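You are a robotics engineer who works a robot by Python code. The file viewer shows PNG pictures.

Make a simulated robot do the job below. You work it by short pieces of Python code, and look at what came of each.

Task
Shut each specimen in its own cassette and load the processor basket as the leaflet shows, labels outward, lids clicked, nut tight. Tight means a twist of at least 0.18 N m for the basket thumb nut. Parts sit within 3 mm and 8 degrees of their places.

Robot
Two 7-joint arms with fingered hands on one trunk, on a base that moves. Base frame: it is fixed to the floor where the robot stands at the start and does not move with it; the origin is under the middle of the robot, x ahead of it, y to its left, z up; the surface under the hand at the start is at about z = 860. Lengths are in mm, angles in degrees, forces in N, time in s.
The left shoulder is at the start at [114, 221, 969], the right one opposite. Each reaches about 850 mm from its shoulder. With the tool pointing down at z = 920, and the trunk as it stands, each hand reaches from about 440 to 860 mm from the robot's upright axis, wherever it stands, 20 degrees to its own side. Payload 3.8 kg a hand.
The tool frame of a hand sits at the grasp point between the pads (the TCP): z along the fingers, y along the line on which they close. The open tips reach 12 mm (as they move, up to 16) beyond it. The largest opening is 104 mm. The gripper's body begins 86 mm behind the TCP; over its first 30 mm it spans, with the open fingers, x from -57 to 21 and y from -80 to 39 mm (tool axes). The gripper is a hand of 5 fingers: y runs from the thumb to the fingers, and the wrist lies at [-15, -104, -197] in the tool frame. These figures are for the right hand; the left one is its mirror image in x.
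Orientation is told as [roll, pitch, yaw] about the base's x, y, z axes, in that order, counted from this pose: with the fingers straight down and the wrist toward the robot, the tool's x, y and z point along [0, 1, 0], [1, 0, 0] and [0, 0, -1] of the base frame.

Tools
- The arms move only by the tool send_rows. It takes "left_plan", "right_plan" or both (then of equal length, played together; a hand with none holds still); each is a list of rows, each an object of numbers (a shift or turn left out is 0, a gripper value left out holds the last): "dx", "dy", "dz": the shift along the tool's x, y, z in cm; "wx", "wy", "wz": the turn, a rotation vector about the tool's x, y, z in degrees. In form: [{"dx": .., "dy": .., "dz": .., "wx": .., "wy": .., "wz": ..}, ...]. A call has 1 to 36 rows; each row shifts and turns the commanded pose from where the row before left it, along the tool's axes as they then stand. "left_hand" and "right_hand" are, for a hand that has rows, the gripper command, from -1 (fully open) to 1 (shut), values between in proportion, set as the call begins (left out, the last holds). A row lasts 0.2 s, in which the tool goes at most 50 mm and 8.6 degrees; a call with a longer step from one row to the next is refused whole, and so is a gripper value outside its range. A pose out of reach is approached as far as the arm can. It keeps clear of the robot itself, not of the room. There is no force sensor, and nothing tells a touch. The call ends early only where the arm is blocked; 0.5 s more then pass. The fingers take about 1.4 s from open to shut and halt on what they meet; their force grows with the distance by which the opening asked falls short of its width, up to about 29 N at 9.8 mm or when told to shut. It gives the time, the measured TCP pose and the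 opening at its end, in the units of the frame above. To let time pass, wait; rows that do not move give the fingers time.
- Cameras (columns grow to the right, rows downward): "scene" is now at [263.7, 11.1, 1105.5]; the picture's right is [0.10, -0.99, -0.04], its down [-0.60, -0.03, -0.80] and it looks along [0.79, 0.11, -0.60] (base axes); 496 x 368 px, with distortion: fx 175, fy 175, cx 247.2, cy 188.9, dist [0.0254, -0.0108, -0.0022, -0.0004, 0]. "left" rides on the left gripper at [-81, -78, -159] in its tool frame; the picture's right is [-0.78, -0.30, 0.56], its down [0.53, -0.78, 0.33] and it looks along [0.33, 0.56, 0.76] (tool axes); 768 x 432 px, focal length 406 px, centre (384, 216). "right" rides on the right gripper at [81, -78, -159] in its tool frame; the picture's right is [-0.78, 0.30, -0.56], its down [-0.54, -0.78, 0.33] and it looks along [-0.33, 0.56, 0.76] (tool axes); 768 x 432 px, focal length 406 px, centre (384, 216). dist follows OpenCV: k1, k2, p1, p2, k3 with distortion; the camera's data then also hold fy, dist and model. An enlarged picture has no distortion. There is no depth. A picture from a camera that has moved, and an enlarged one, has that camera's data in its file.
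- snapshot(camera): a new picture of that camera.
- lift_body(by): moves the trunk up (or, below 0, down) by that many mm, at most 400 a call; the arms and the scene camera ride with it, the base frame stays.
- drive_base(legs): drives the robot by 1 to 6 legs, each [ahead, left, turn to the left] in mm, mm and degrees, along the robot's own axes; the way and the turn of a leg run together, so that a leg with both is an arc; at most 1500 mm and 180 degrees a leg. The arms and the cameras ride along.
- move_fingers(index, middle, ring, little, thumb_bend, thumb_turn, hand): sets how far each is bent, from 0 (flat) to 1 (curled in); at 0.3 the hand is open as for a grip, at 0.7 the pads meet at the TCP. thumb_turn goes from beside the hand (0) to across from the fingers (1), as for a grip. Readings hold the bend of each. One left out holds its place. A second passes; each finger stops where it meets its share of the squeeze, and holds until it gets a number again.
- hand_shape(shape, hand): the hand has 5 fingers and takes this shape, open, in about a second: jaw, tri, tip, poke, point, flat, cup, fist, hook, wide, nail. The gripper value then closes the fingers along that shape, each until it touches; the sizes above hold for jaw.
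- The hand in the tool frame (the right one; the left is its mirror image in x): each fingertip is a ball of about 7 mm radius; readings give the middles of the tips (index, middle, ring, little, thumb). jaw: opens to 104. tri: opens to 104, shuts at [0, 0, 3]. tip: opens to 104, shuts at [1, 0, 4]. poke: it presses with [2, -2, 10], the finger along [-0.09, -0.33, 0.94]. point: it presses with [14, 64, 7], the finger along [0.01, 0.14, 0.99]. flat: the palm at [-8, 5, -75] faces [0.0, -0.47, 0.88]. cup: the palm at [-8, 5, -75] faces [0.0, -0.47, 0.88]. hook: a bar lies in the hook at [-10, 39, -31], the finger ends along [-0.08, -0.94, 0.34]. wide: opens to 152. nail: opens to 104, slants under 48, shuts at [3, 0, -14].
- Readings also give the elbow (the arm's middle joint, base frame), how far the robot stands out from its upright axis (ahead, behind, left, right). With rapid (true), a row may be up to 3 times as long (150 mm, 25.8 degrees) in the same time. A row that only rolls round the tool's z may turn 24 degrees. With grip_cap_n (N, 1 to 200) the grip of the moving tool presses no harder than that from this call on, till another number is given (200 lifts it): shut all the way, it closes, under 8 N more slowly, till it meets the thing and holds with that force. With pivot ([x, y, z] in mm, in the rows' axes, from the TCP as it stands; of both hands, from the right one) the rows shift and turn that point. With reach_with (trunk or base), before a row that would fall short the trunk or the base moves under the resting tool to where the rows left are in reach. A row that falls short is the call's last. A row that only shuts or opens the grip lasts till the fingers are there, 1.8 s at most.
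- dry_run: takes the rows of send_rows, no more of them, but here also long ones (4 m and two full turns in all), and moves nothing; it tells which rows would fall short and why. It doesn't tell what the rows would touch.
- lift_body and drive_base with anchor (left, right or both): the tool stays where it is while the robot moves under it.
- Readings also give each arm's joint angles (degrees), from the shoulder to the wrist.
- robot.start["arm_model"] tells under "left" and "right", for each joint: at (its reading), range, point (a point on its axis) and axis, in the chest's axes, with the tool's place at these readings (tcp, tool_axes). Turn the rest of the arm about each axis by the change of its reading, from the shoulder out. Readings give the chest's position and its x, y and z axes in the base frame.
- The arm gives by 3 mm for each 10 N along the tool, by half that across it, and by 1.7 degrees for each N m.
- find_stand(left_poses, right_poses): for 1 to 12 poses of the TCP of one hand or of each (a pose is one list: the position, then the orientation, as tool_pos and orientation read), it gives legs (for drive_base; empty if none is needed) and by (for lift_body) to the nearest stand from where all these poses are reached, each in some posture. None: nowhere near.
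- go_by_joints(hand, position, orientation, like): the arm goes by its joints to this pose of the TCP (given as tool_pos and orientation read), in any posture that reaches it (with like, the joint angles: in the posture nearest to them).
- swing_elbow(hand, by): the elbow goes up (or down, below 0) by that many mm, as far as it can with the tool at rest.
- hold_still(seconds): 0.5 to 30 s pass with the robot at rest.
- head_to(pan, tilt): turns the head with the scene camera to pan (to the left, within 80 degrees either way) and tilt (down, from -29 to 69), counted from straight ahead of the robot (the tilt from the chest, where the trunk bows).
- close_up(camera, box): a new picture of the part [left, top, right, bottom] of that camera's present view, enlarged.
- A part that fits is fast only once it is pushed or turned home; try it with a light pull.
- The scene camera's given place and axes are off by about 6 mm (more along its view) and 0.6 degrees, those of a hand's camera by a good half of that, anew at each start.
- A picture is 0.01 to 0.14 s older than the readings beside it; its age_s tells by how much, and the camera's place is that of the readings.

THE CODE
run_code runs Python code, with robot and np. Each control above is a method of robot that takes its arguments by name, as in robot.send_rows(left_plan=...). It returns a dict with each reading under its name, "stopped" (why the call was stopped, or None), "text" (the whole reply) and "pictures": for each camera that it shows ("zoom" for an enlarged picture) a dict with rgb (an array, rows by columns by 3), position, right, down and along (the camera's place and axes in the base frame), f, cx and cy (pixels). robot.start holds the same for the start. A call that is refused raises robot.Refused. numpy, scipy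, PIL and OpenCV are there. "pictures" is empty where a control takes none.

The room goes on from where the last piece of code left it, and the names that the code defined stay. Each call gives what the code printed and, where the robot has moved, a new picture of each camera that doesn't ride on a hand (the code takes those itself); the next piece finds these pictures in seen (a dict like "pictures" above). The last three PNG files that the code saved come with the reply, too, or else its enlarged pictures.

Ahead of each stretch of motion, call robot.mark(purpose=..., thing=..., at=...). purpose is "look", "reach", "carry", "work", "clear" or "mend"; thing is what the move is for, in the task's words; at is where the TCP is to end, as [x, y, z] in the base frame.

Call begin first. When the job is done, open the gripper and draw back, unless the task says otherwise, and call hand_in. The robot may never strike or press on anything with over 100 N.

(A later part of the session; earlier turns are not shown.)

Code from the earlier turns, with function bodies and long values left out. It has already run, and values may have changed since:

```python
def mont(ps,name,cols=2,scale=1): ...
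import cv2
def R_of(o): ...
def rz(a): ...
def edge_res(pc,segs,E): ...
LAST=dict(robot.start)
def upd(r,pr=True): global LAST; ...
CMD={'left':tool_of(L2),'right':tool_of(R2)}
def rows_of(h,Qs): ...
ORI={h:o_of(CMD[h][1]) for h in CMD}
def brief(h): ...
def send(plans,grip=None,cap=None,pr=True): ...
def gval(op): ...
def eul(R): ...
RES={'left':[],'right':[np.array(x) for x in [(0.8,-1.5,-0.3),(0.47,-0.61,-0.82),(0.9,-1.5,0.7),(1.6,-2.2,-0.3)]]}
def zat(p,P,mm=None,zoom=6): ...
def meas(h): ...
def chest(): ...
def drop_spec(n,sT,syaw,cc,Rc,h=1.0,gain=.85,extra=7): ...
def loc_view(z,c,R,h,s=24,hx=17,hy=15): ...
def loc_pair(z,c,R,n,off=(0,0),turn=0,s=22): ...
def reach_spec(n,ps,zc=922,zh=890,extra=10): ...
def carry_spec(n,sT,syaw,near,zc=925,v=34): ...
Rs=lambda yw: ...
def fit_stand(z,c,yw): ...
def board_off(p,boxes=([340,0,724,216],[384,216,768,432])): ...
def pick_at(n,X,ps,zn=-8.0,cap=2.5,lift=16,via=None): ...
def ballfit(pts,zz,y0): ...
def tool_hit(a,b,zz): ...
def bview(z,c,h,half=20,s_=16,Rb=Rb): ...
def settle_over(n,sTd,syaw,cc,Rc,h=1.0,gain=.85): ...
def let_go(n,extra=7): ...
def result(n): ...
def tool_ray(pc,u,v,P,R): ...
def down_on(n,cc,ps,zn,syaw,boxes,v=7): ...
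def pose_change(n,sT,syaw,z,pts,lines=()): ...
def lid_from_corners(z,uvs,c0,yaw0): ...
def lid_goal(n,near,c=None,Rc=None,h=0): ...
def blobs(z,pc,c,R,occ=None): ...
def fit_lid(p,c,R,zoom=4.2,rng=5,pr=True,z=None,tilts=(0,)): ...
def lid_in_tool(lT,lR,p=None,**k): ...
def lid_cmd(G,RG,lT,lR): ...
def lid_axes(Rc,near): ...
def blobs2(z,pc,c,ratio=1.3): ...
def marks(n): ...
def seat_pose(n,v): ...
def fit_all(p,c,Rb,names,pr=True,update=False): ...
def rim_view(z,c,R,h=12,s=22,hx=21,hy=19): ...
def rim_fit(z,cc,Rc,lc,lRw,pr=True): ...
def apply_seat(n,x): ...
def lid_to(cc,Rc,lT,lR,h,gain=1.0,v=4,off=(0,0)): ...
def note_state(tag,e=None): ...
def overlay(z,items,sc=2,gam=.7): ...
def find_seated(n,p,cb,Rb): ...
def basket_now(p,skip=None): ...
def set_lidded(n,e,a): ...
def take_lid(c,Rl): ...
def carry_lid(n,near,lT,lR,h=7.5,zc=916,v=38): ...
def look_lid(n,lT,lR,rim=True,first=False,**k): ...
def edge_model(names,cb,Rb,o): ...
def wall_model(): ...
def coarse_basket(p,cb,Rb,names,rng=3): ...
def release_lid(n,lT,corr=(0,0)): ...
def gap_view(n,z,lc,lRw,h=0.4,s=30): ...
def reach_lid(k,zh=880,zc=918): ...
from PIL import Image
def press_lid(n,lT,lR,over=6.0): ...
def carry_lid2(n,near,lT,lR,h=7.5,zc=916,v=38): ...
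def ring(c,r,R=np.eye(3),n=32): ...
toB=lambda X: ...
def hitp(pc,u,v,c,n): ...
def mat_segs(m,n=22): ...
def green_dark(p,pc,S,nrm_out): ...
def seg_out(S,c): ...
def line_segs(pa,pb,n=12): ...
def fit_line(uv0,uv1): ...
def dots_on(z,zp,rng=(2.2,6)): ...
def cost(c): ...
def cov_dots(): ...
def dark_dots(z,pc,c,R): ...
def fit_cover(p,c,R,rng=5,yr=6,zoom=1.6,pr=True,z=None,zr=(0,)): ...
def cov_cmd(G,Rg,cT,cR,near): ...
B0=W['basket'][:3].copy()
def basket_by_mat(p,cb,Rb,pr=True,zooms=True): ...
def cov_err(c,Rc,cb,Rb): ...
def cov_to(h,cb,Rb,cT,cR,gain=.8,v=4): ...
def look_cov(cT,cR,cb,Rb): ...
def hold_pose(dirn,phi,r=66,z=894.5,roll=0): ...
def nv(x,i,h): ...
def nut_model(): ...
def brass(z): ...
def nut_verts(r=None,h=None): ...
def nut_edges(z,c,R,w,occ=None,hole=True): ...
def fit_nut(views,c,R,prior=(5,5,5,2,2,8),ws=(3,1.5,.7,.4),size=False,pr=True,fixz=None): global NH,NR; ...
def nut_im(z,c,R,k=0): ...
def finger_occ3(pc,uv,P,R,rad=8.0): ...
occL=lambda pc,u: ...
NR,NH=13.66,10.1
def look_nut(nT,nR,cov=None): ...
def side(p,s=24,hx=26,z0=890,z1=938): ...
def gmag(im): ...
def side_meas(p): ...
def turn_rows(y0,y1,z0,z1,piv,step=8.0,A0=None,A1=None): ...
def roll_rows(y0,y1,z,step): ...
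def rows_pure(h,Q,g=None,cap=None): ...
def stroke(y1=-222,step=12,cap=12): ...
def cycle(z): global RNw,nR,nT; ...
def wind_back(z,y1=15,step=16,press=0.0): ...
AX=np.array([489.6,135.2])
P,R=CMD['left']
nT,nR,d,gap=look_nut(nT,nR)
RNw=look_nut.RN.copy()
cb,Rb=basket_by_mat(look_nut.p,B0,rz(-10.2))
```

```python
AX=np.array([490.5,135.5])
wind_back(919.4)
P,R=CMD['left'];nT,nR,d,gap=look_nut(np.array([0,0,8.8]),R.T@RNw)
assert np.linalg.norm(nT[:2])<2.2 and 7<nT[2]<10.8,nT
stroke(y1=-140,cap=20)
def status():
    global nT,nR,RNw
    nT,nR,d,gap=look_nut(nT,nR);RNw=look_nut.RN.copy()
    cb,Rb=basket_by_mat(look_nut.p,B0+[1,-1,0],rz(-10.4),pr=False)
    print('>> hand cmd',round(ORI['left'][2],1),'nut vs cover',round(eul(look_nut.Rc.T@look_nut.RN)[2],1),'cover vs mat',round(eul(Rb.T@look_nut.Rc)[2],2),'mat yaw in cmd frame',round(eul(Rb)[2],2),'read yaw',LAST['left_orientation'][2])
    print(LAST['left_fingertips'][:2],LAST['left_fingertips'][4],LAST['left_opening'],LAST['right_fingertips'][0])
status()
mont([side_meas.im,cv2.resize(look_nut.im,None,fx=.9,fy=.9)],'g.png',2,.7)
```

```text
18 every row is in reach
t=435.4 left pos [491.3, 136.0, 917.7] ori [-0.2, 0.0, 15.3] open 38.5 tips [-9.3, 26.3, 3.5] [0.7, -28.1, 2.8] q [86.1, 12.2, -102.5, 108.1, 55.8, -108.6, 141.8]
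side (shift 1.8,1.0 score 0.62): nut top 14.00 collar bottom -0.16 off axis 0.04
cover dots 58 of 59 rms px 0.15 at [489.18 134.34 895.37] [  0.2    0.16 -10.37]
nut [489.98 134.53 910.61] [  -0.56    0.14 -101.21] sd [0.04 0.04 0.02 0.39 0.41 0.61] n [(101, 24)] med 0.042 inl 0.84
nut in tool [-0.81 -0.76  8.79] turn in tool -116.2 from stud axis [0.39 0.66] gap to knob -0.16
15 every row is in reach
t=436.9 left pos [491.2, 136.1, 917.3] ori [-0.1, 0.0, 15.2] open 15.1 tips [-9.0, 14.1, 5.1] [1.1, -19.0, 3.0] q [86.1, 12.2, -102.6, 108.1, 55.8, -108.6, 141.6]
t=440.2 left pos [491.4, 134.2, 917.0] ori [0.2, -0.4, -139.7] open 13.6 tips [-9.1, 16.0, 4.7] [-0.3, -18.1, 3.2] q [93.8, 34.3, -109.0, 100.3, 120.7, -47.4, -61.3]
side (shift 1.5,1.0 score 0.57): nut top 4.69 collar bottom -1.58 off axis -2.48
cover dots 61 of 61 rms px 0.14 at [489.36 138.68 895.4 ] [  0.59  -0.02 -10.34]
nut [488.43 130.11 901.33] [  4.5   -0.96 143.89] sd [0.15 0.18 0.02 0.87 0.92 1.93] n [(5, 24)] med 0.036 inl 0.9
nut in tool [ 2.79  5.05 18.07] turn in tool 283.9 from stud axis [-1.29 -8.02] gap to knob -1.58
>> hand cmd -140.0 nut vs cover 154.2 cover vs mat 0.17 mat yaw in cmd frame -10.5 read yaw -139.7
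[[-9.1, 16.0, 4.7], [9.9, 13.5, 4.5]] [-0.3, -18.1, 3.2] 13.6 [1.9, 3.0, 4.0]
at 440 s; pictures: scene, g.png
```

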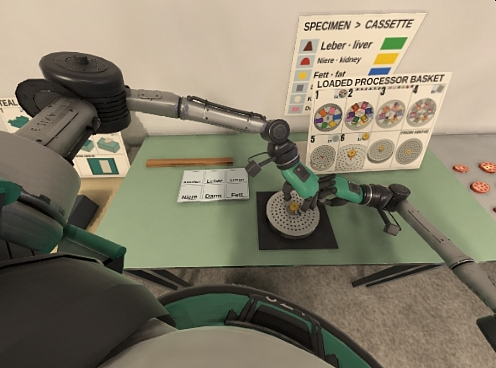

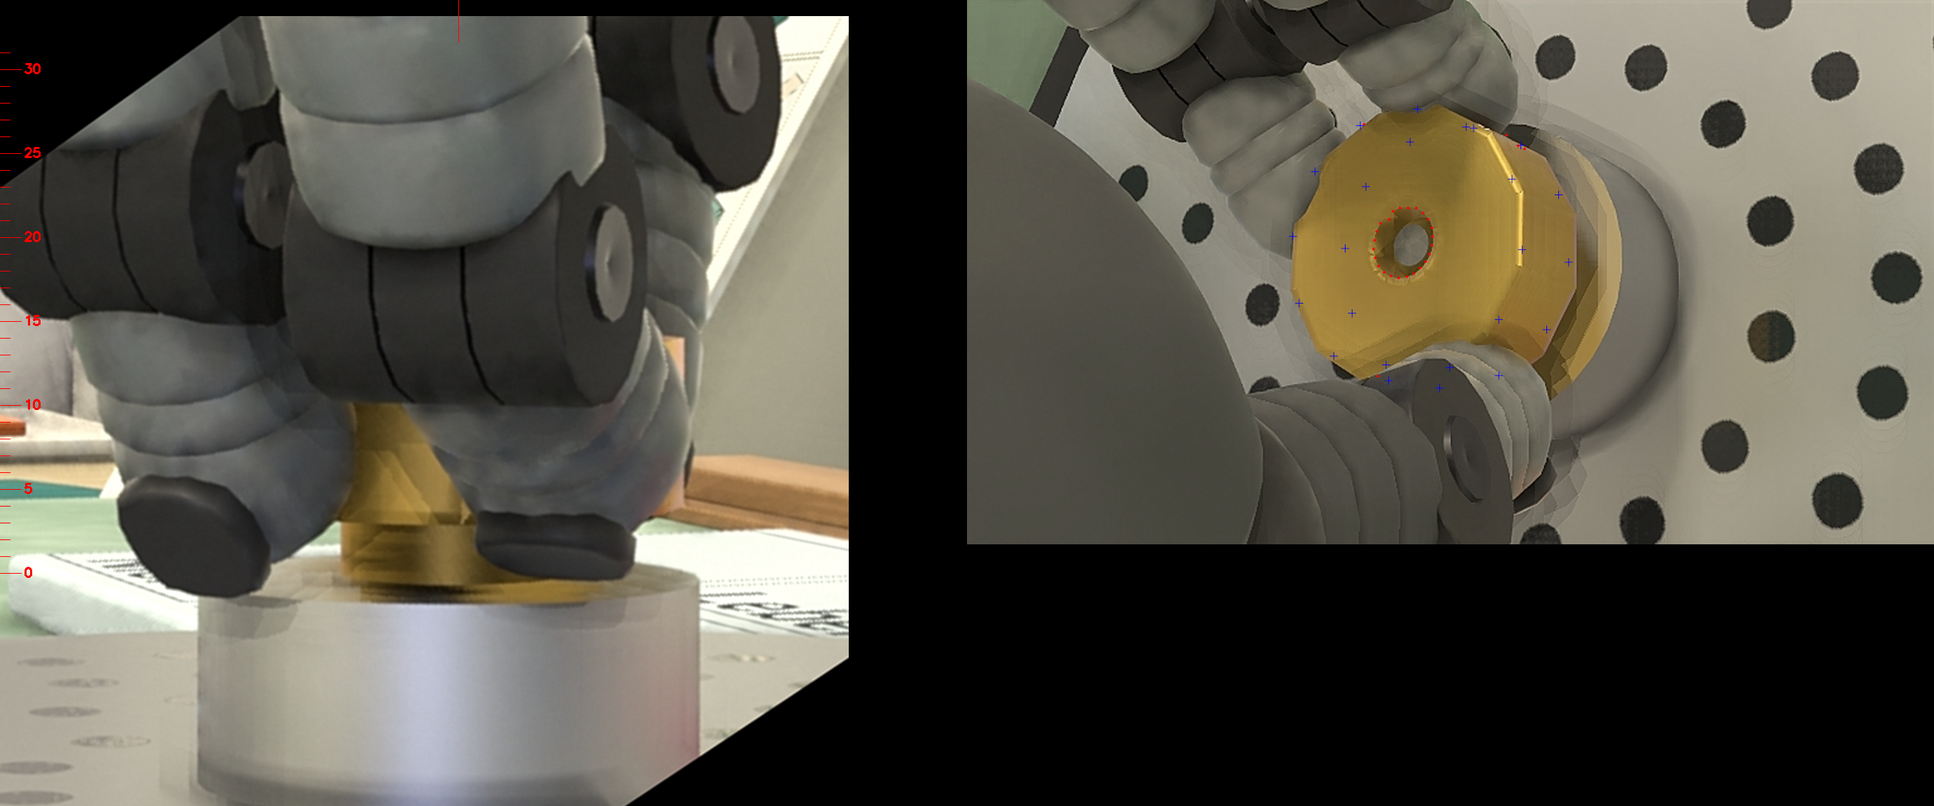

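```python
def status():
    p,P,R=meas('left');c,Rc=fit_cover(p,look_nut.c,look_nut.Rc,rng=4,yr=5,zr=(-2,0,2),zoom=1.8,pr=False);look_nut.c,look_nut.Rc=c,Rc
    c0=c+Rc@[0.45,-0.35,11.2+13.6-NH];z=zat(p,c0,zoom=4.0);best=[]
    for y in np.arange(0,30,6.):
        try:
            cN,RN=fit_nut([(z,occL,True)],c0,Rc@rz(y),fixz=c0[2],prior=(2,2,5,.3,.3,10),ws=(1.5,.9,.6,.4),pr=False)
            pc,idx,E,Eh=fit_nut.D[0];r=edge_res(pc,(nut_verts()@RN.T+cN)[idx],E);best.append((np.exp(-(r/.1)**2).sum(),cN,RN,fit_nut.D))
        except Exception as ex: pass
    sc,cN,RN,fit_nut.D=max(best,key=lambda t:t[0]);status.im=nut_im(z,cN,RN);status.p=p
    cb,Rb=basket_by_mat(p,c-[1,1.5,25.4],rz(eul(Rc)[2]),pr=False);out=dict(hand=ORI['left'][2],nut=eul(Rc.T@RN)[2]%30,tool=(eul(RN)[2]-ORI['left'][2])%30,cover=eul(Rb.T@Rc)[2],mat=eul(Rb)[2],covcmd=eul(Rc)[2])
    print('>>',{k:round(float(v),2) for k,v in out.items()},'score',round(sc),'read yaw',LAST['left_orientation'][2],'nut in tool',np.round(R.T@(cN-P),1))
    print(LAST['left_fingertips'][:2],LAST['left_fingertips'][4],LAST['left_opening'],LAST['right_fingertips'][0]);return out
st0=status()
Image.fromarray(status.im).save('a.png')
```

```text
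>> {'hand': -140.0, 'nut': 27.59, 'tool': 7.25, 'cover': 0.16, 'mat': -10.5, 'covcmd': -10.34} score 26 read yaw -139.7 nut in tool [-1.8 -0.4  9.2]
[[-9.1, 16.0, 4.7], [9.9, 13.5, 4.5]] [-0.3, -18.1, 3.2] 13.6 [1.9, 3.0, 4.0]
at 440 s; pictures: a.png
```

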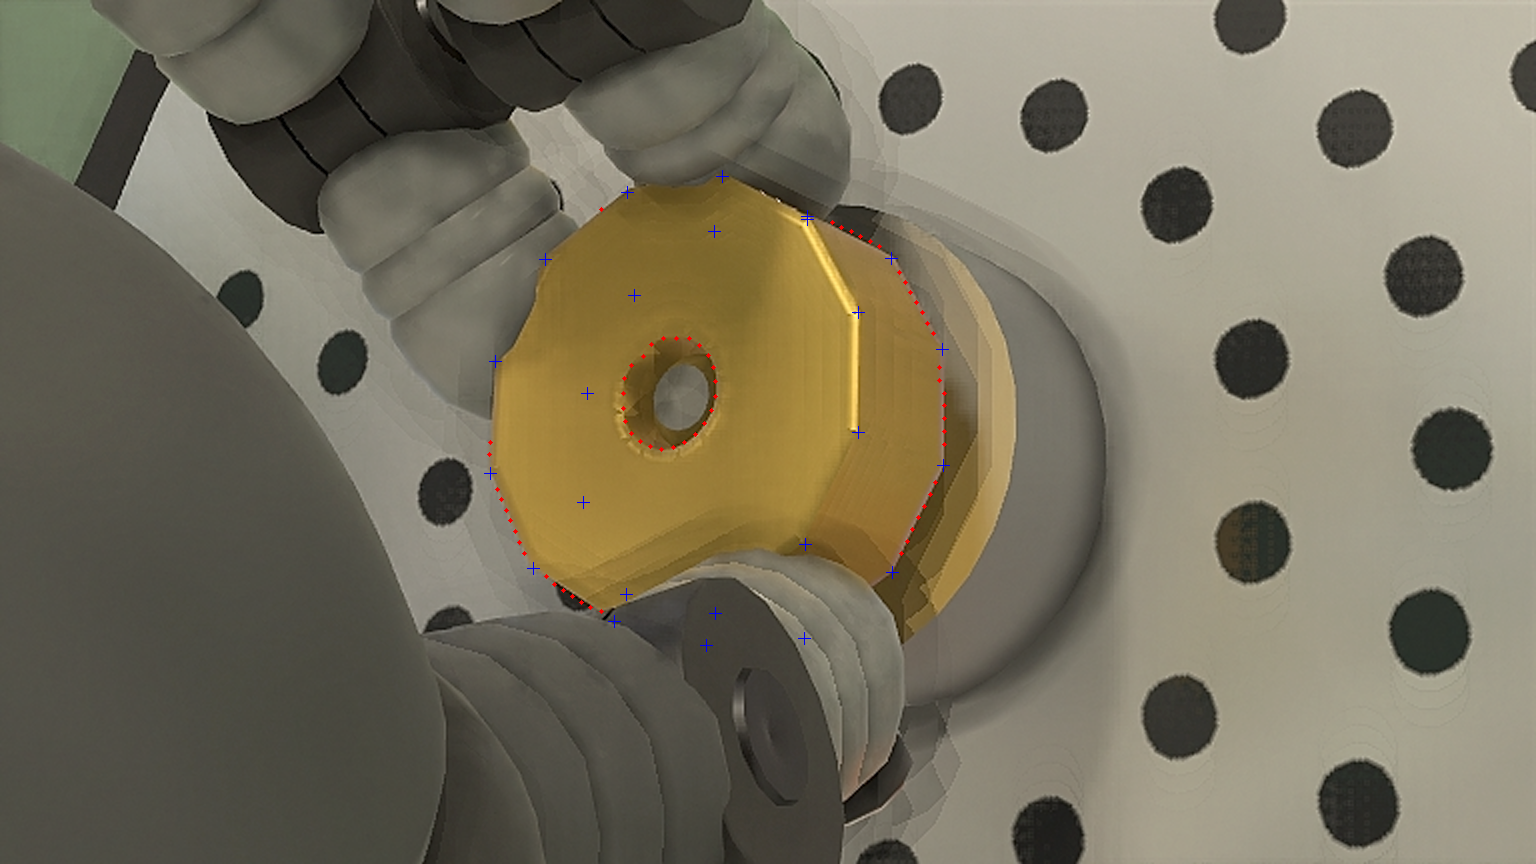

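```python
def nudge(dy,cap=None):
    P,R=CMD['left'];y0=ORI['left'][2];Q=roll_rows(y0,y0-dy,P[2],10.5)
    robot.mark(purpose='work',thing='basket thumb nut',at=[round(float(x)) for x in P])
    rows_pure('left',Q,None if cap is None else 1,cap);return status()
HIST=[st0]
for i in range(4):
    st=nudge(20);lag=(st['tool']-HIST[-1]['tool']+5)%30-5;HIST.append(st);print('lag this step',round(lag,1))
    if lag>4 or abs(st['cover']-st0['cover'])>1.0: break
pr_,_,_=meas('right');side_meas(pr_)
mont([side_meas.im,cv2.resize(status.im,None,fx=.9,fy=.9)],'h.png',2,.7)
```

```text
t=441.0 left pos [490.1, 133.5, 918.2] ori [0.4, -0.5, -159.5] open 13.2 tips [-9.7, 13.5, 5.4] [-0.3, -18.1, 3.2] q [91.3, 28.6, -105.5, 91.5, 126.2, -61.9, -81.4]
>> {'hand': -160.0, 'nut': 8.76, 'tool': 8.11, 'cover': 0.15, 'mat': -10.8, 'covcmd': -10.64} score 30 read yaw -159.5 nut in tool [-2.1 -0.7  9.2]
[[-9.7, 13.5, 5.4], [8.6, 12.3, 2.6]] [-0.3, -18.1, 3.2] 13.2 [1.9, 3.0, 4.0]
lag this step 0.9
t=441.8 left pos [489.4, 133.6, 917.6] ori [0.2, -0.4, -179.7] open 13.2 tips [-9.7, 13.5, 5.4] [-0.3, -18.1, 3.2] q [89.8, 21.3, -104.1, 82.5, 127.2, -75.9, -98.1]
>> {'hand': -180.0, 'nut': 17.27, 'tool': 6.85, 'cover': 0.15, 'mat': -10.57, 'covcmd': -10.42} score 29 read yaw -179.7 nut in tool [-1.7 -0.9  9. ]
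[[-9.7, 13.5, 5.4], [8.6, 12.3, 2.6]] [-0.3, -18.1, 3.2] 13.2 [1.9, 3.0, 4.0]
lag this step -1.3
t=442.7 left pos [489.2, 133.9, 917.7] ori [0.6, -0.3, 160.4] open 13.2 tips [-9.7, 13.5, 5.4] [-0.3, -18.1, 3.2] q [89.5, 14.3, -104.2, 75.7, 125.3, -87.3, -113.8]
>> {'hand': -200.0, 'nut': 27.45, 'tool': 6.92, 'cover': -0.07, 'mat': -10.46, 'covcmd': -10.53} score 30 read yaw 160.4 nut in tool [-1.9 -0.7  9.2]
[[-9.7, 13.5, 5.4], [8.6, 12.3, 2.6]] [-0.3, -18.1, 3.2] 13.2 [1.9, 3.0, 4.0]
lag this step 0.1
t=443.6 left pos [490.0, 135.1, 918.2] ori [0.4, -0.3, 140.3] open 13.3 tips [-8.0, 13.9, 5.0] [-0.3, -18.1, 3.2] q [90.7, 8.1, -105.7, 71.7, 122.2, -96.5, -128.8]
>> {'hand': -220.0, 'nut': 10.4, 'tool': 9.91, 'cover': 0.08, 'mat': -10.57, 'covcmd': -10.5} score 31 read yaw 140.3 nut in tool [-1.7 -1.1  9. ]
[[-8.0, 13.9, 5.0], [9.0, 12.0, 4.6]] [-0.3, -18.1, 3.2] 13.3 [1.9, 3.0, 4.0]
lag this step 3.0
side (shift 2.1,1.1 score 0.62): nut top 13.30 collar bottom -1.10 off axis -0.06
at 444 s; pictures: scene, h.png
```

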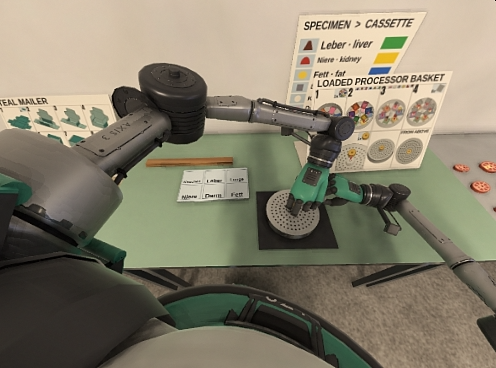

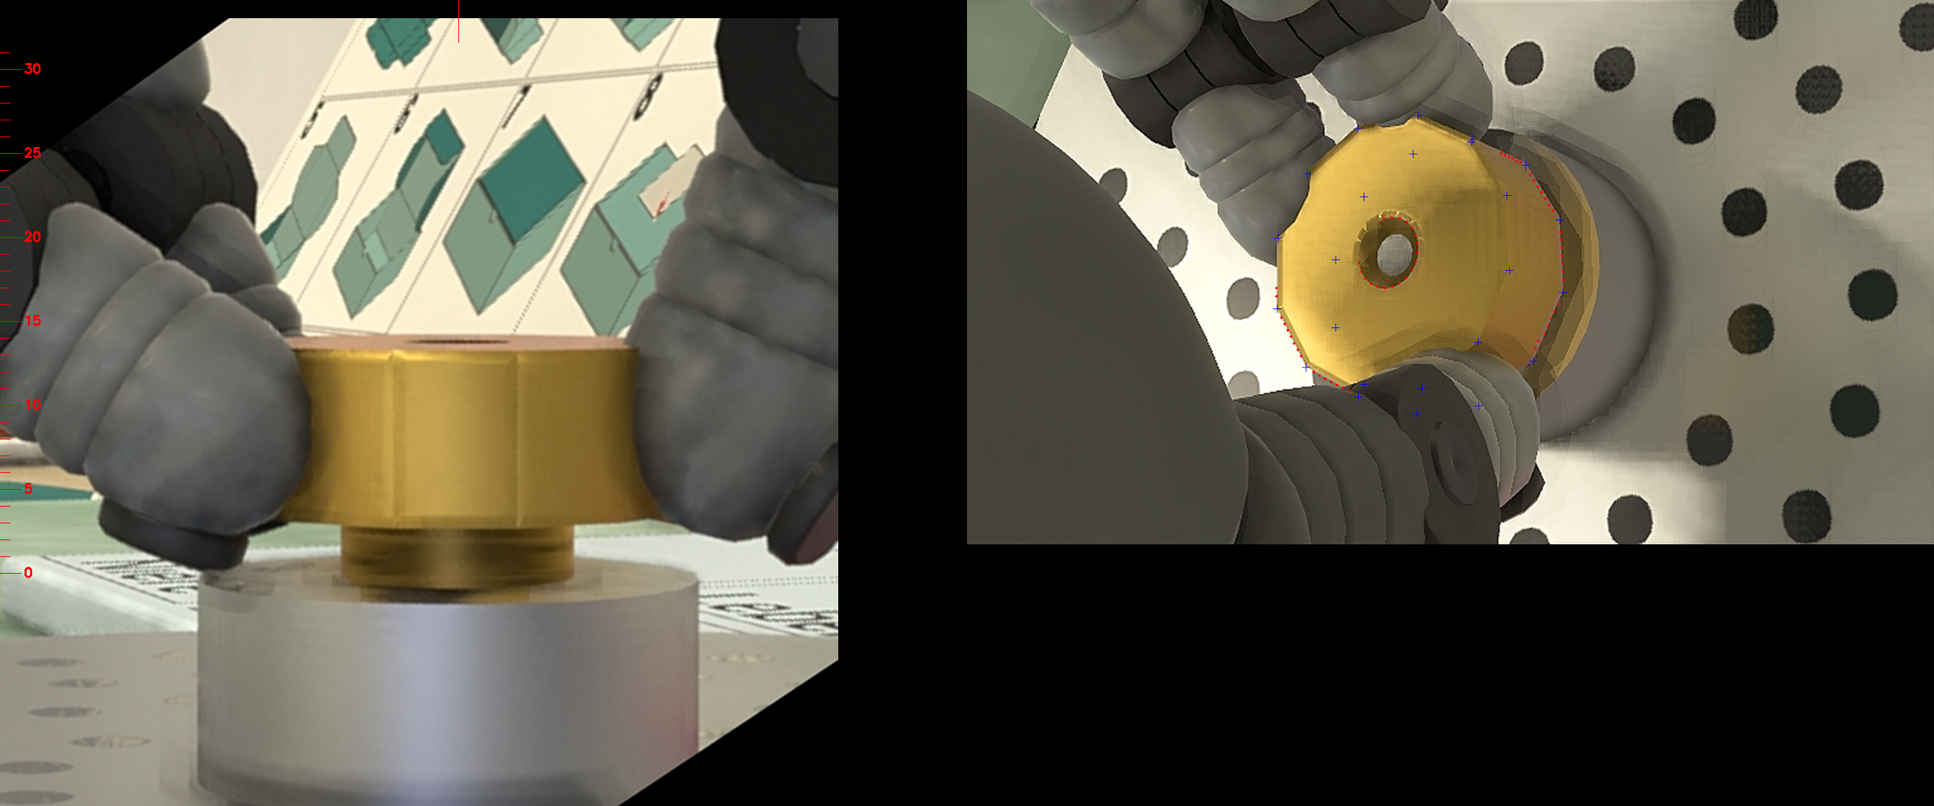

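```python
AX=np.array([491.0,136.6]);print(look_nut.c)
wind_back(919.6,y1=-120)
st1=status()
P,R=CMD['left'];q=np.r_[P,ORI['left']]
robot.mark(purpose='work',thing='basket thumb nut',at=[round(float(x)) for x in P])
rows_pure('left',[q],1,cap=24)
HIST=[status()]
for i in range(2):
    st=nudge(20);lag=(st['tool']-HIST[-1]['tool']+5)%30-5;HIST.append(st);print('lag this step',round(lag,1))
    if lag>10 or abs(st['cover']-st0['cover'])>1.0: break
Image.fromarray(status.im).save('g.png')
```

```text
[492.75 136.95 895.53]
10 every row is in reach
t=447.8 left pos [491.7, 135.5, 917.9] ori [0.0, -0.1, -119.9] open 39.3 tips [-8.2, 26.2, 4.1] [1.0, -28.2, 2.8] q [101.6, 36.8, -118.1, 109.2, 109.9, -32.0, -33.4]
>> {'hand': -120.0, 'nut': 9.56, 'tool': 29.24, 'cover': 0.09, 'mat': -10.42, 'covcmd': -10.33} score 64 read yaw -119.9 nut in tool [-1.6  1.   9.5]
[[-8.2, 26.2, 4.1], [8.2, 26.1, 3.3]] [1.0, -28.2, 2.8] 39.3 [1.9, 3.0, 4.0]
t=449.1 left pos [491.4, 135.0, 917.9] ori [-0.1, -0.2, -119.9] open 17.8 tips [-10.6, 15.0, 5.5] [0.4, -18.1, 2.3] q [101.6, 36.7, -118.1, 109.2, 109.9, -32.0, -33.4]
>> {'hand': -120.0, 'nut': 9.79, 'tool': 29.5, 'cover': 0.06, 'mat': -10.35, 'covcmd': -10.29} score 29 read yaw -119.9 nut in tool [-1.5  0.3  9.6]
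[[-10.6, 15.0, 5.5], [9.0, 15.1, 2.1]] [0.4, -18.1, 2.3] 17.8 [1.9, 3.0, 4.0]
t=450.0 left pos [492.2, 134.6, 917.8] ori [-0.1, -0.5, -139.9] open 15.3 tips [-10.6, 15.0, 5.5] [-0.2, -17.0, 3.1] q [94.5, 34.2, -109.6, 100.2, 121.8, -47.5, -62.0]
>> {'hand': -140.0, 'nut': 22.8, 'tool': 2.48, 'cover': 0.07, 'mat': -10.39, 'covcmd': -10.32} score 28 read yaw -139.9 nut in tool [-2.4  0.1  9.7]
[[-10.6, 15.0, 5.5], [8.3, 13.9, 2.9]] [-0.2, -17.0, 3.1] 15.3 [1.9, 3.0, 4.0]
lag this step 3.0
t=450.9 left pos [490.7, 133.8, 918.1] ori [0.0, -0.5, -159.8] open 14.1 tips [-8.8, 14.0, 4.6] [-0.2, -17.0, 3.1] q [90.5, 28.5, -104.5, 90.9, 125.4, -63.1, -81.1]
>> {'hand': -160.0, 'nut': 6.01, 'tool': 5.61, 'cover': 0.07, 'mat': -10.48, 'covcmd': -10.41} score 28 read yaw -159.8 nut in tool [-2.1  0.4  9.7]
[[-8.8, 14.0, 4.6], [8.3, 14.1, 4.2]] [-0.2, -17.0, 3.1] 14.1 [1.9, 3.0, 4.0]
lag this step 3.1
at 451 s; pictures: scene, g.png
```

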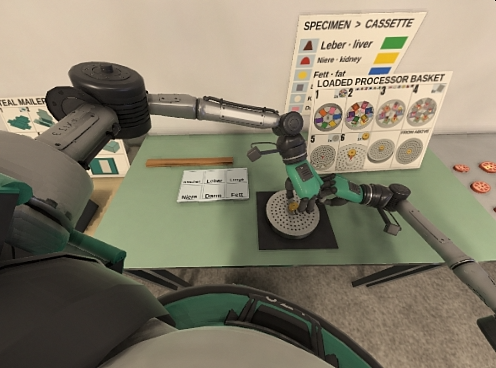

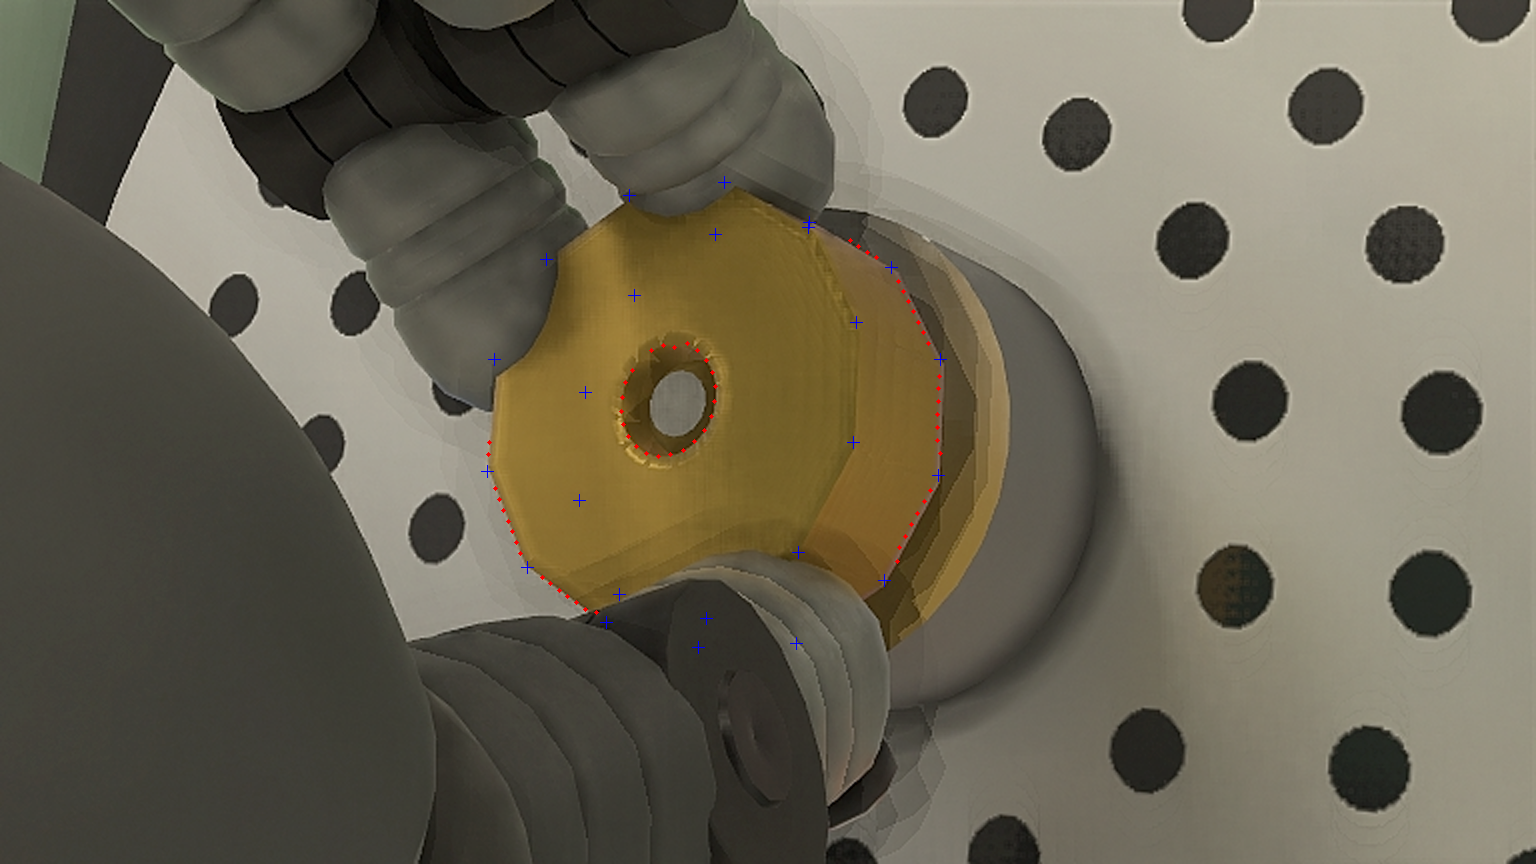

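```python
for i in range(3):
    st=nudge(20);lag=(st['tool']-HIST[-1]['tool']+5)%30-5;HIST.append(st);print('lag this step',round(lag,1))
    if lag>10 or abs(st['cover']-st0['cover'])>1.0: break
pr_,_,_=meas('right');side_meas(pr_)
mont([side_meas.im,cv2.resize(status.im,None,fx=.9,fy=.9)],'a.png',2,.7)
```

```text
t=451.8 left pos [491.4, 133.4, 917.5] ori [0.5, -0.1, -179.8] open 13.5 tips [-8.8, 14.0, 4.6] [-0.6, -18.2, 3.0] q [90.1, 21.4, -104.1, 82.8, 127.1, -75.8, -98.2]
>> {'hand': -180.0, 'nut': 18.06, 'tool': 7.57, 'cover': -0.0, 'mat': -10.49, 'covcmd': -10.49} score 33 read yaw -179.8 nut in tool [-2.8 -0.3  9.8]
[[-8.8, 14.0, 4.6], [7.0, 13.6, 2.7]] [-0.6, -18.2, 3.0] 13.5 [1.9, 3.0, 4.0]
lag this step 2.0
t=452.5 left pos [489.2, 133.3, 918.3] ori [0.6, 0.0, 160.2] open 13.4 tips [-8.8, 14.0, 4.6] [-3.0, -18.7, 2.8] q [89.9, 14.2, -104.4, 75.8, 125.6, -87.3, -113.7]
>> {'hand': -200.0, 'nut': 5.25, 'tool': 14.57, 'cover': -0.13, 'mat': -10.55, 'covcmd': -10.68} score 25 read yaw 160.2 nut in tool [-3.2 -0.3  9.7]
[[-8.8, 14.0, 4.6], [8.9, 12.7, 2.9]] [-3.0, -18.7, 2.8] 13.4 [1.9, 3.0, 4.0]
lag this step 7.0
t=453.3 left pos [488.4, 135.0, 917.8] ori [0.7, -0.4, 140.4] open 13.1 tips [-9.0, 15.8, 5.0] [-3.6, -16.7, 2.8] q [89.5, 8.2, -104.3, 71.4, 120.9, -97.2, -128.5]
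>> {'hand': -220.0, 'nut': 21.79, 'tool': 20.3, 'cover': -0.78, 'mat': -10.71, 'covcmd': -11.49} score 28 read yaw 140.4 nut in tool [-4.3 -0.5  9.5]
[[-9.0, 15.8, 5.0], [8.8, 11.2, 2.9]] [-3.6, -16.7, 2.8] 13.1 [1.9, 3.0, 4.0]
lag this step 5.7
side (shift 2.0,1.2 score 0.60): nut top 12.92 collar bottom -1.62 off axis -0.17
at 453 s; pictures: scene, a.png
```

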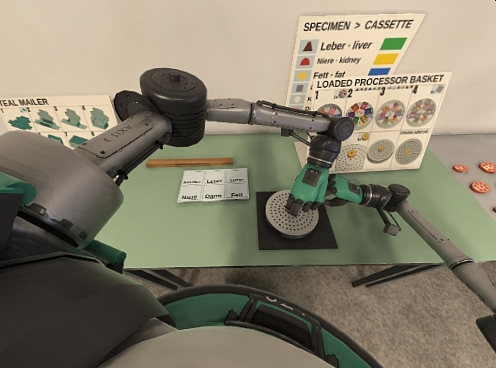

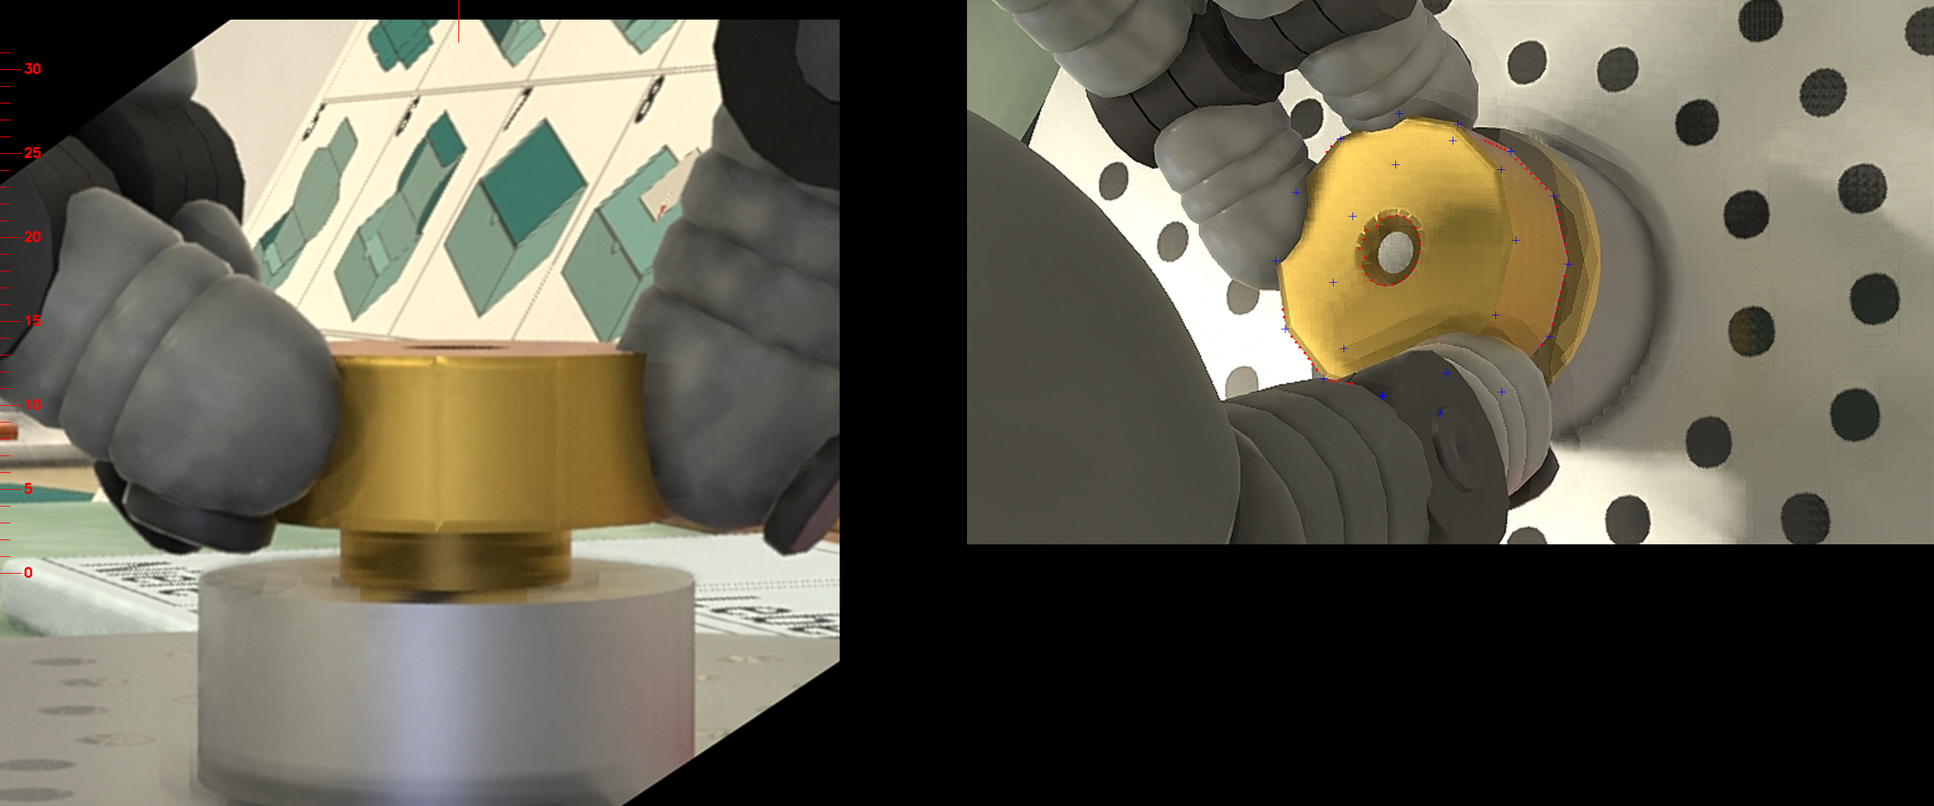

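```python
P,R=CMD['left'];q=np.r_[P,ORI['left']]
robot.mark(purpose='reach',thing='basket thumb nut',at=[round(float(x)) for x in P])
rows_pure('left',[q],gval(39),cap=200)
st2=status();print(look_nut.c, 'springback',st2['mat']-HIST[-1]['mat'])
Image.fromarray(status.im).save('h.png')
```

```text
t=454.8 left pos [492.8, 136.6, 917.6] ori [0.3, 0.0, 140.5] open 39.4 tips [-9.1, 26.2, 3.8] [0.1, -26.4, 3.6] q [89.6, 8.4, -104.5, 71.4, 120.6, -97.1, -128.5]
>> {'hand': -220.0, 'nut': 22.88, 'tool': 21.39, 'cover': -0.8, 'mat': -10.69, 'covcmd': -11.49} score 75 read yaw 140.5 nut in tool [-0.6  1.5  9. ]
[[-9.1, 26.2, 3.8], [9.1, 27.3, 3.8]] [0.1, -26.4, 3.6] 39.4 [1.9, 3.0, 4.0]
[490.62 138.8  895.78] springback 0.01713838174619653
at 455 s; pictures: scene, h.png
```

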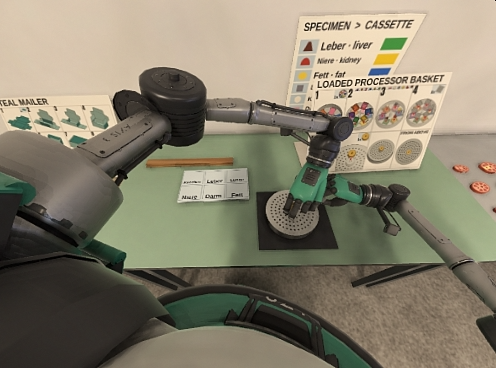

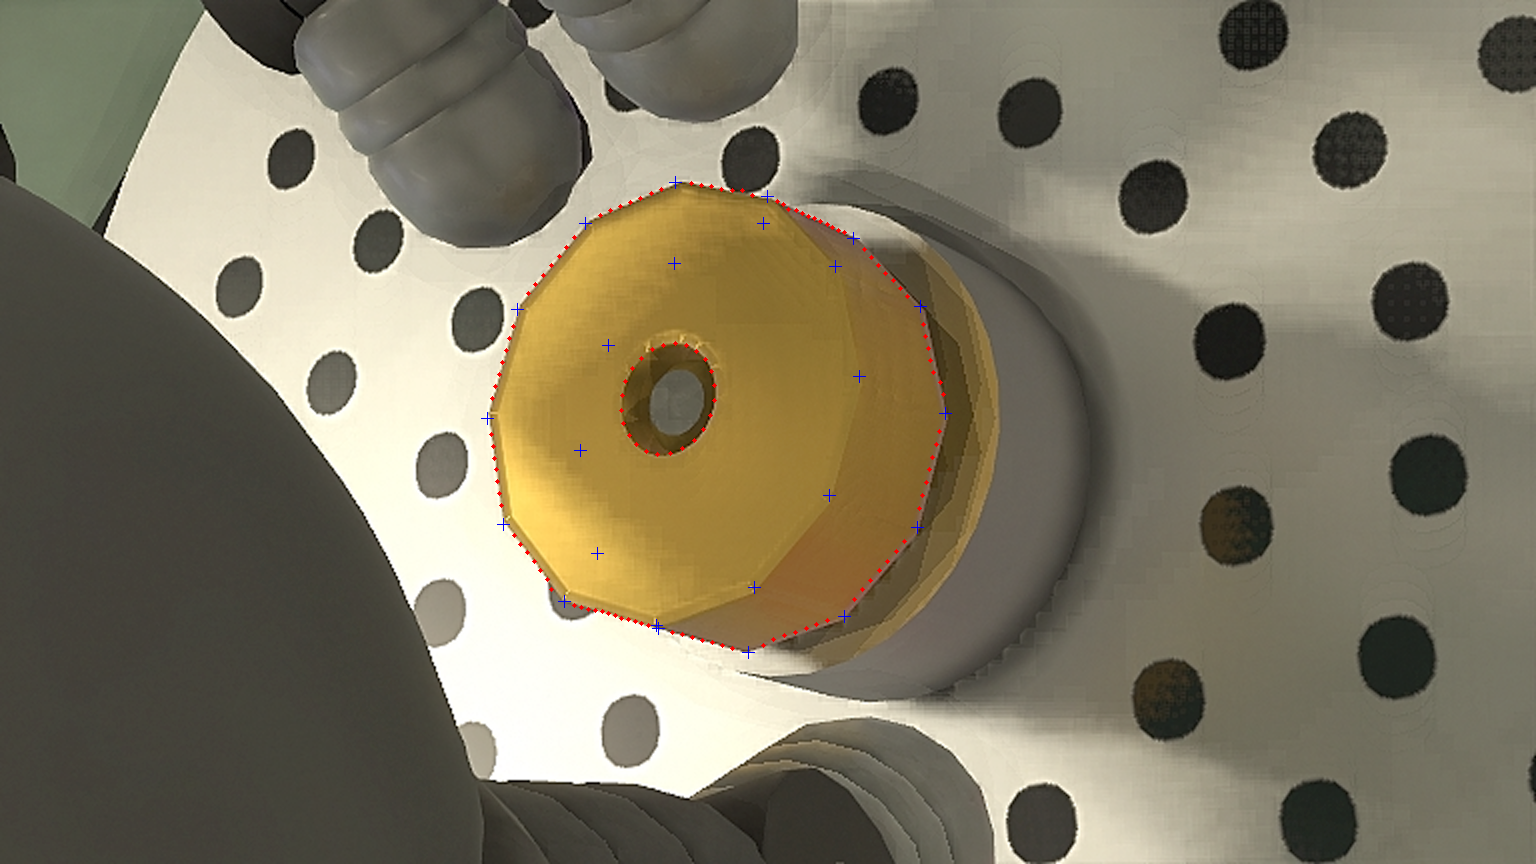

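```python
AX=np.array([489.8,137.3])
P,R=CMD['left'];z_=918.8
Q=[np.r_[AX,z_,0,0,-220]]+roll_rows(-220,-138.6,z_,16)
rows_pure('left',Q)
st3=status()
P,R=CMD['left'];q=np.r_[P,ORI['left']]
robot.mark(purpose='work',thing='basket thumb nut',at=[round(float(x)) for x in P])
rows_pure('left',[q],1,cap=200)
HIST=[status()]
for i in range(3):
    st=nudge(18);lag=(st['tool']-HIST[-1]['tool']+5)%30-5;HIST.append(st);print('lag this step',round(lag,1))
    if lag>12 or abs(st['cover']-st3['cover'])>2.0: break
Image.fromarray(status.im).save('g.png')
```

```text
t=456.6 left pos [492.1, 136.7, 916.4] ori [0.0, -0.3, -138.1] open 39.2 tips [-9.1, 26.2, 3.8] [0.1, -26.4, 3.6] q [94.0, 35.1, -109.3, 101.4, 119.6, -46.4, -59.1]
>> {'hand': -138.6, 'nut': 21.04, 'tool': 28.03, 'cover': -0.82, 'mat': -10.78, 'covcmd': -11.61} score 64 read yaw -138.1 nut in tool [-0.8 -0.7  8.7]
[[-9.1, 26.2, 3.8], [9.1, 27.3, 3.8]] [0.1, -26.4, 3.6] 39.2 [1.9, 3.0, 4.0]
t=458.1 left pos [491.7, 136.7, 916.0] ori [0.3, -0.2, -138.3] open 18.4 tips [-9.0, 13.6, 4.5] [0.0, -18.8, 2.9] q [93.9, 35.1, -109.2, 101.4, 119.6, -46.5, -59.4]
>> {'hand': -138.6, 'nut': 20.47, 'tool': 27.75, 'cover': -0.81, 'mat': -10.49, 'covcmd': -11.32} score 29 read yaw -138.3 nut in tool [-0.6 -1.3  8.3]
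[[-9.0, 13.6, 4.5], [9.1, 15.0, 4.1]] [0.0, -18.8, 2.9] 18.4 [1.9, 3.0, 4.0]
t=459.0 left pos [491.8, 137.9, 917.0] ori [0.0, -0.2, -156.3] open 14.8 tips [-9.0, 13.6, 4.5] [-4.8, -16.9, 2.8] q [91.3, 29.9, -106.0, 93.2, 125.1, -59.8, -78.1]
>> {'hand': -156.6, 'nut': 22.9, 'tool': 18.07, 'cover': 0.75, 'mat': -12.12, 'covcmd': -11.43} score 19 read yaw -156.3 nut in tool [-0.2 -0.2  8.1]
[[-9.0, 13.6, 4.5], [10.3, 13.0, 2.6]] [-4.8, -16.9, 2.8] 14.8 [1.9, 3.0, 4.0]
lag this step 20.3
at 459 s; pictures: scene, g.png
```

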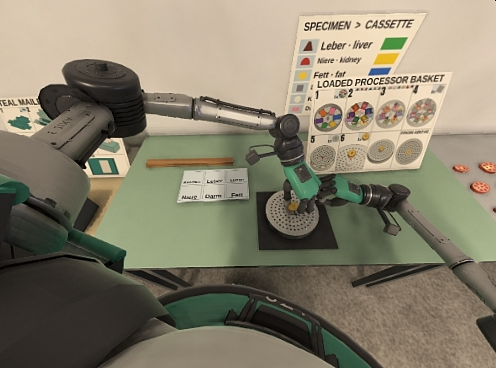

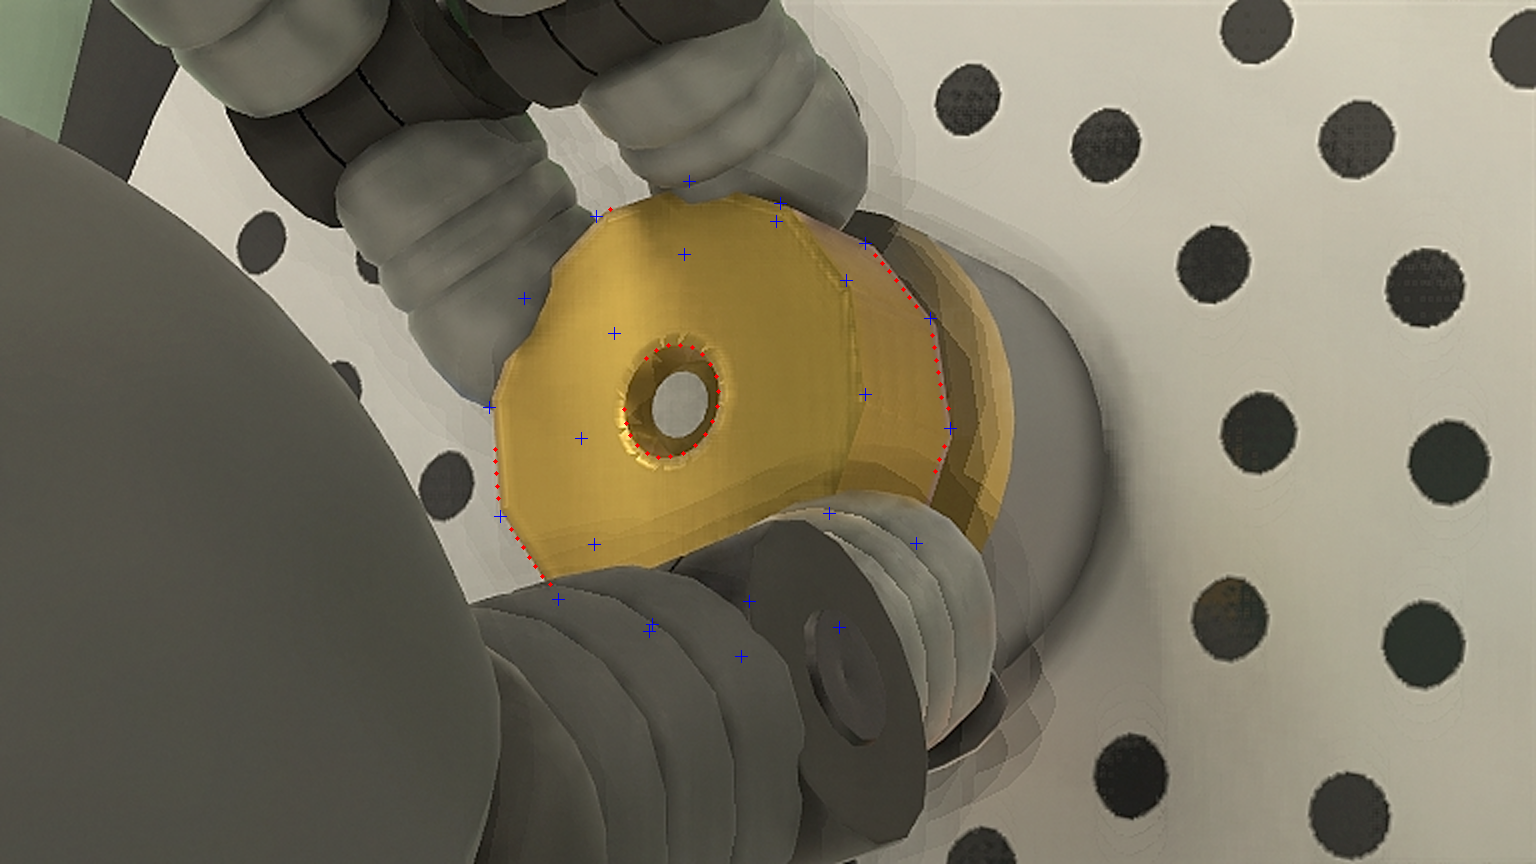

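```python
P,R=CMD['left'];PR,RR=CMD['right'];y0=ORI['left'][2]
QL=[np.r_[P,0,0,y0-d_] for d_ in (4,11,15)];QR=[np.r_[PR-[0,0,d_],ORI['right']] for d_ in (2.5,3.5,3.5)]
robot.mark(purpose='work',thing='basket thumb nut',at=[round(float(x)) for x in P])
send({'left':QL,'right':QR})
st=status();HIST.append(st);print('cover at',look_nut.c)
im1=status.im
Image.fromarray(im1).save('a.png')
```

```text
t=460.0 left pos [491.5, 138.3, 915.9] ori [-0.2, -0.3, -170.7] open 13.0 tips [-11.1, 10.8, 3.0] [-5.0, -16.0, 1.9] q [89.4, 25.0, -103.6, 86.4, 126.0, -70.8, -90.4]
!! off by 4.314899128522865
t=460.0 right pos [517.8, 73.4, 896.1] ori [-0.4, -53.0, 70.3] open 0.1 tips [1.4, 3.6, 3.4] [5.6, -2.8, -41.2] q [39.7, 32.4, -50.8, 65.4, 142.1, -77.9, -105.0]
>> {'hand': -171.6, 'nut': 18.92, 'tool': 28.54, 'cover': 0.94, 'mat': -12.85, 'covcmd': -11.98} score 18 read yaw -170.7 nut in tool [ 1.  -0.8  7.9]
[[-11.1, 10.8, 3.0], [7.9, 15.1, 3.7]] [-5.0, -16.0, 1.9] 13.0 [1.4, 3.6, 3.4]
cover at [490.76 137.42 896.1 ]
at 460 s; pictures: scene, a.png
```

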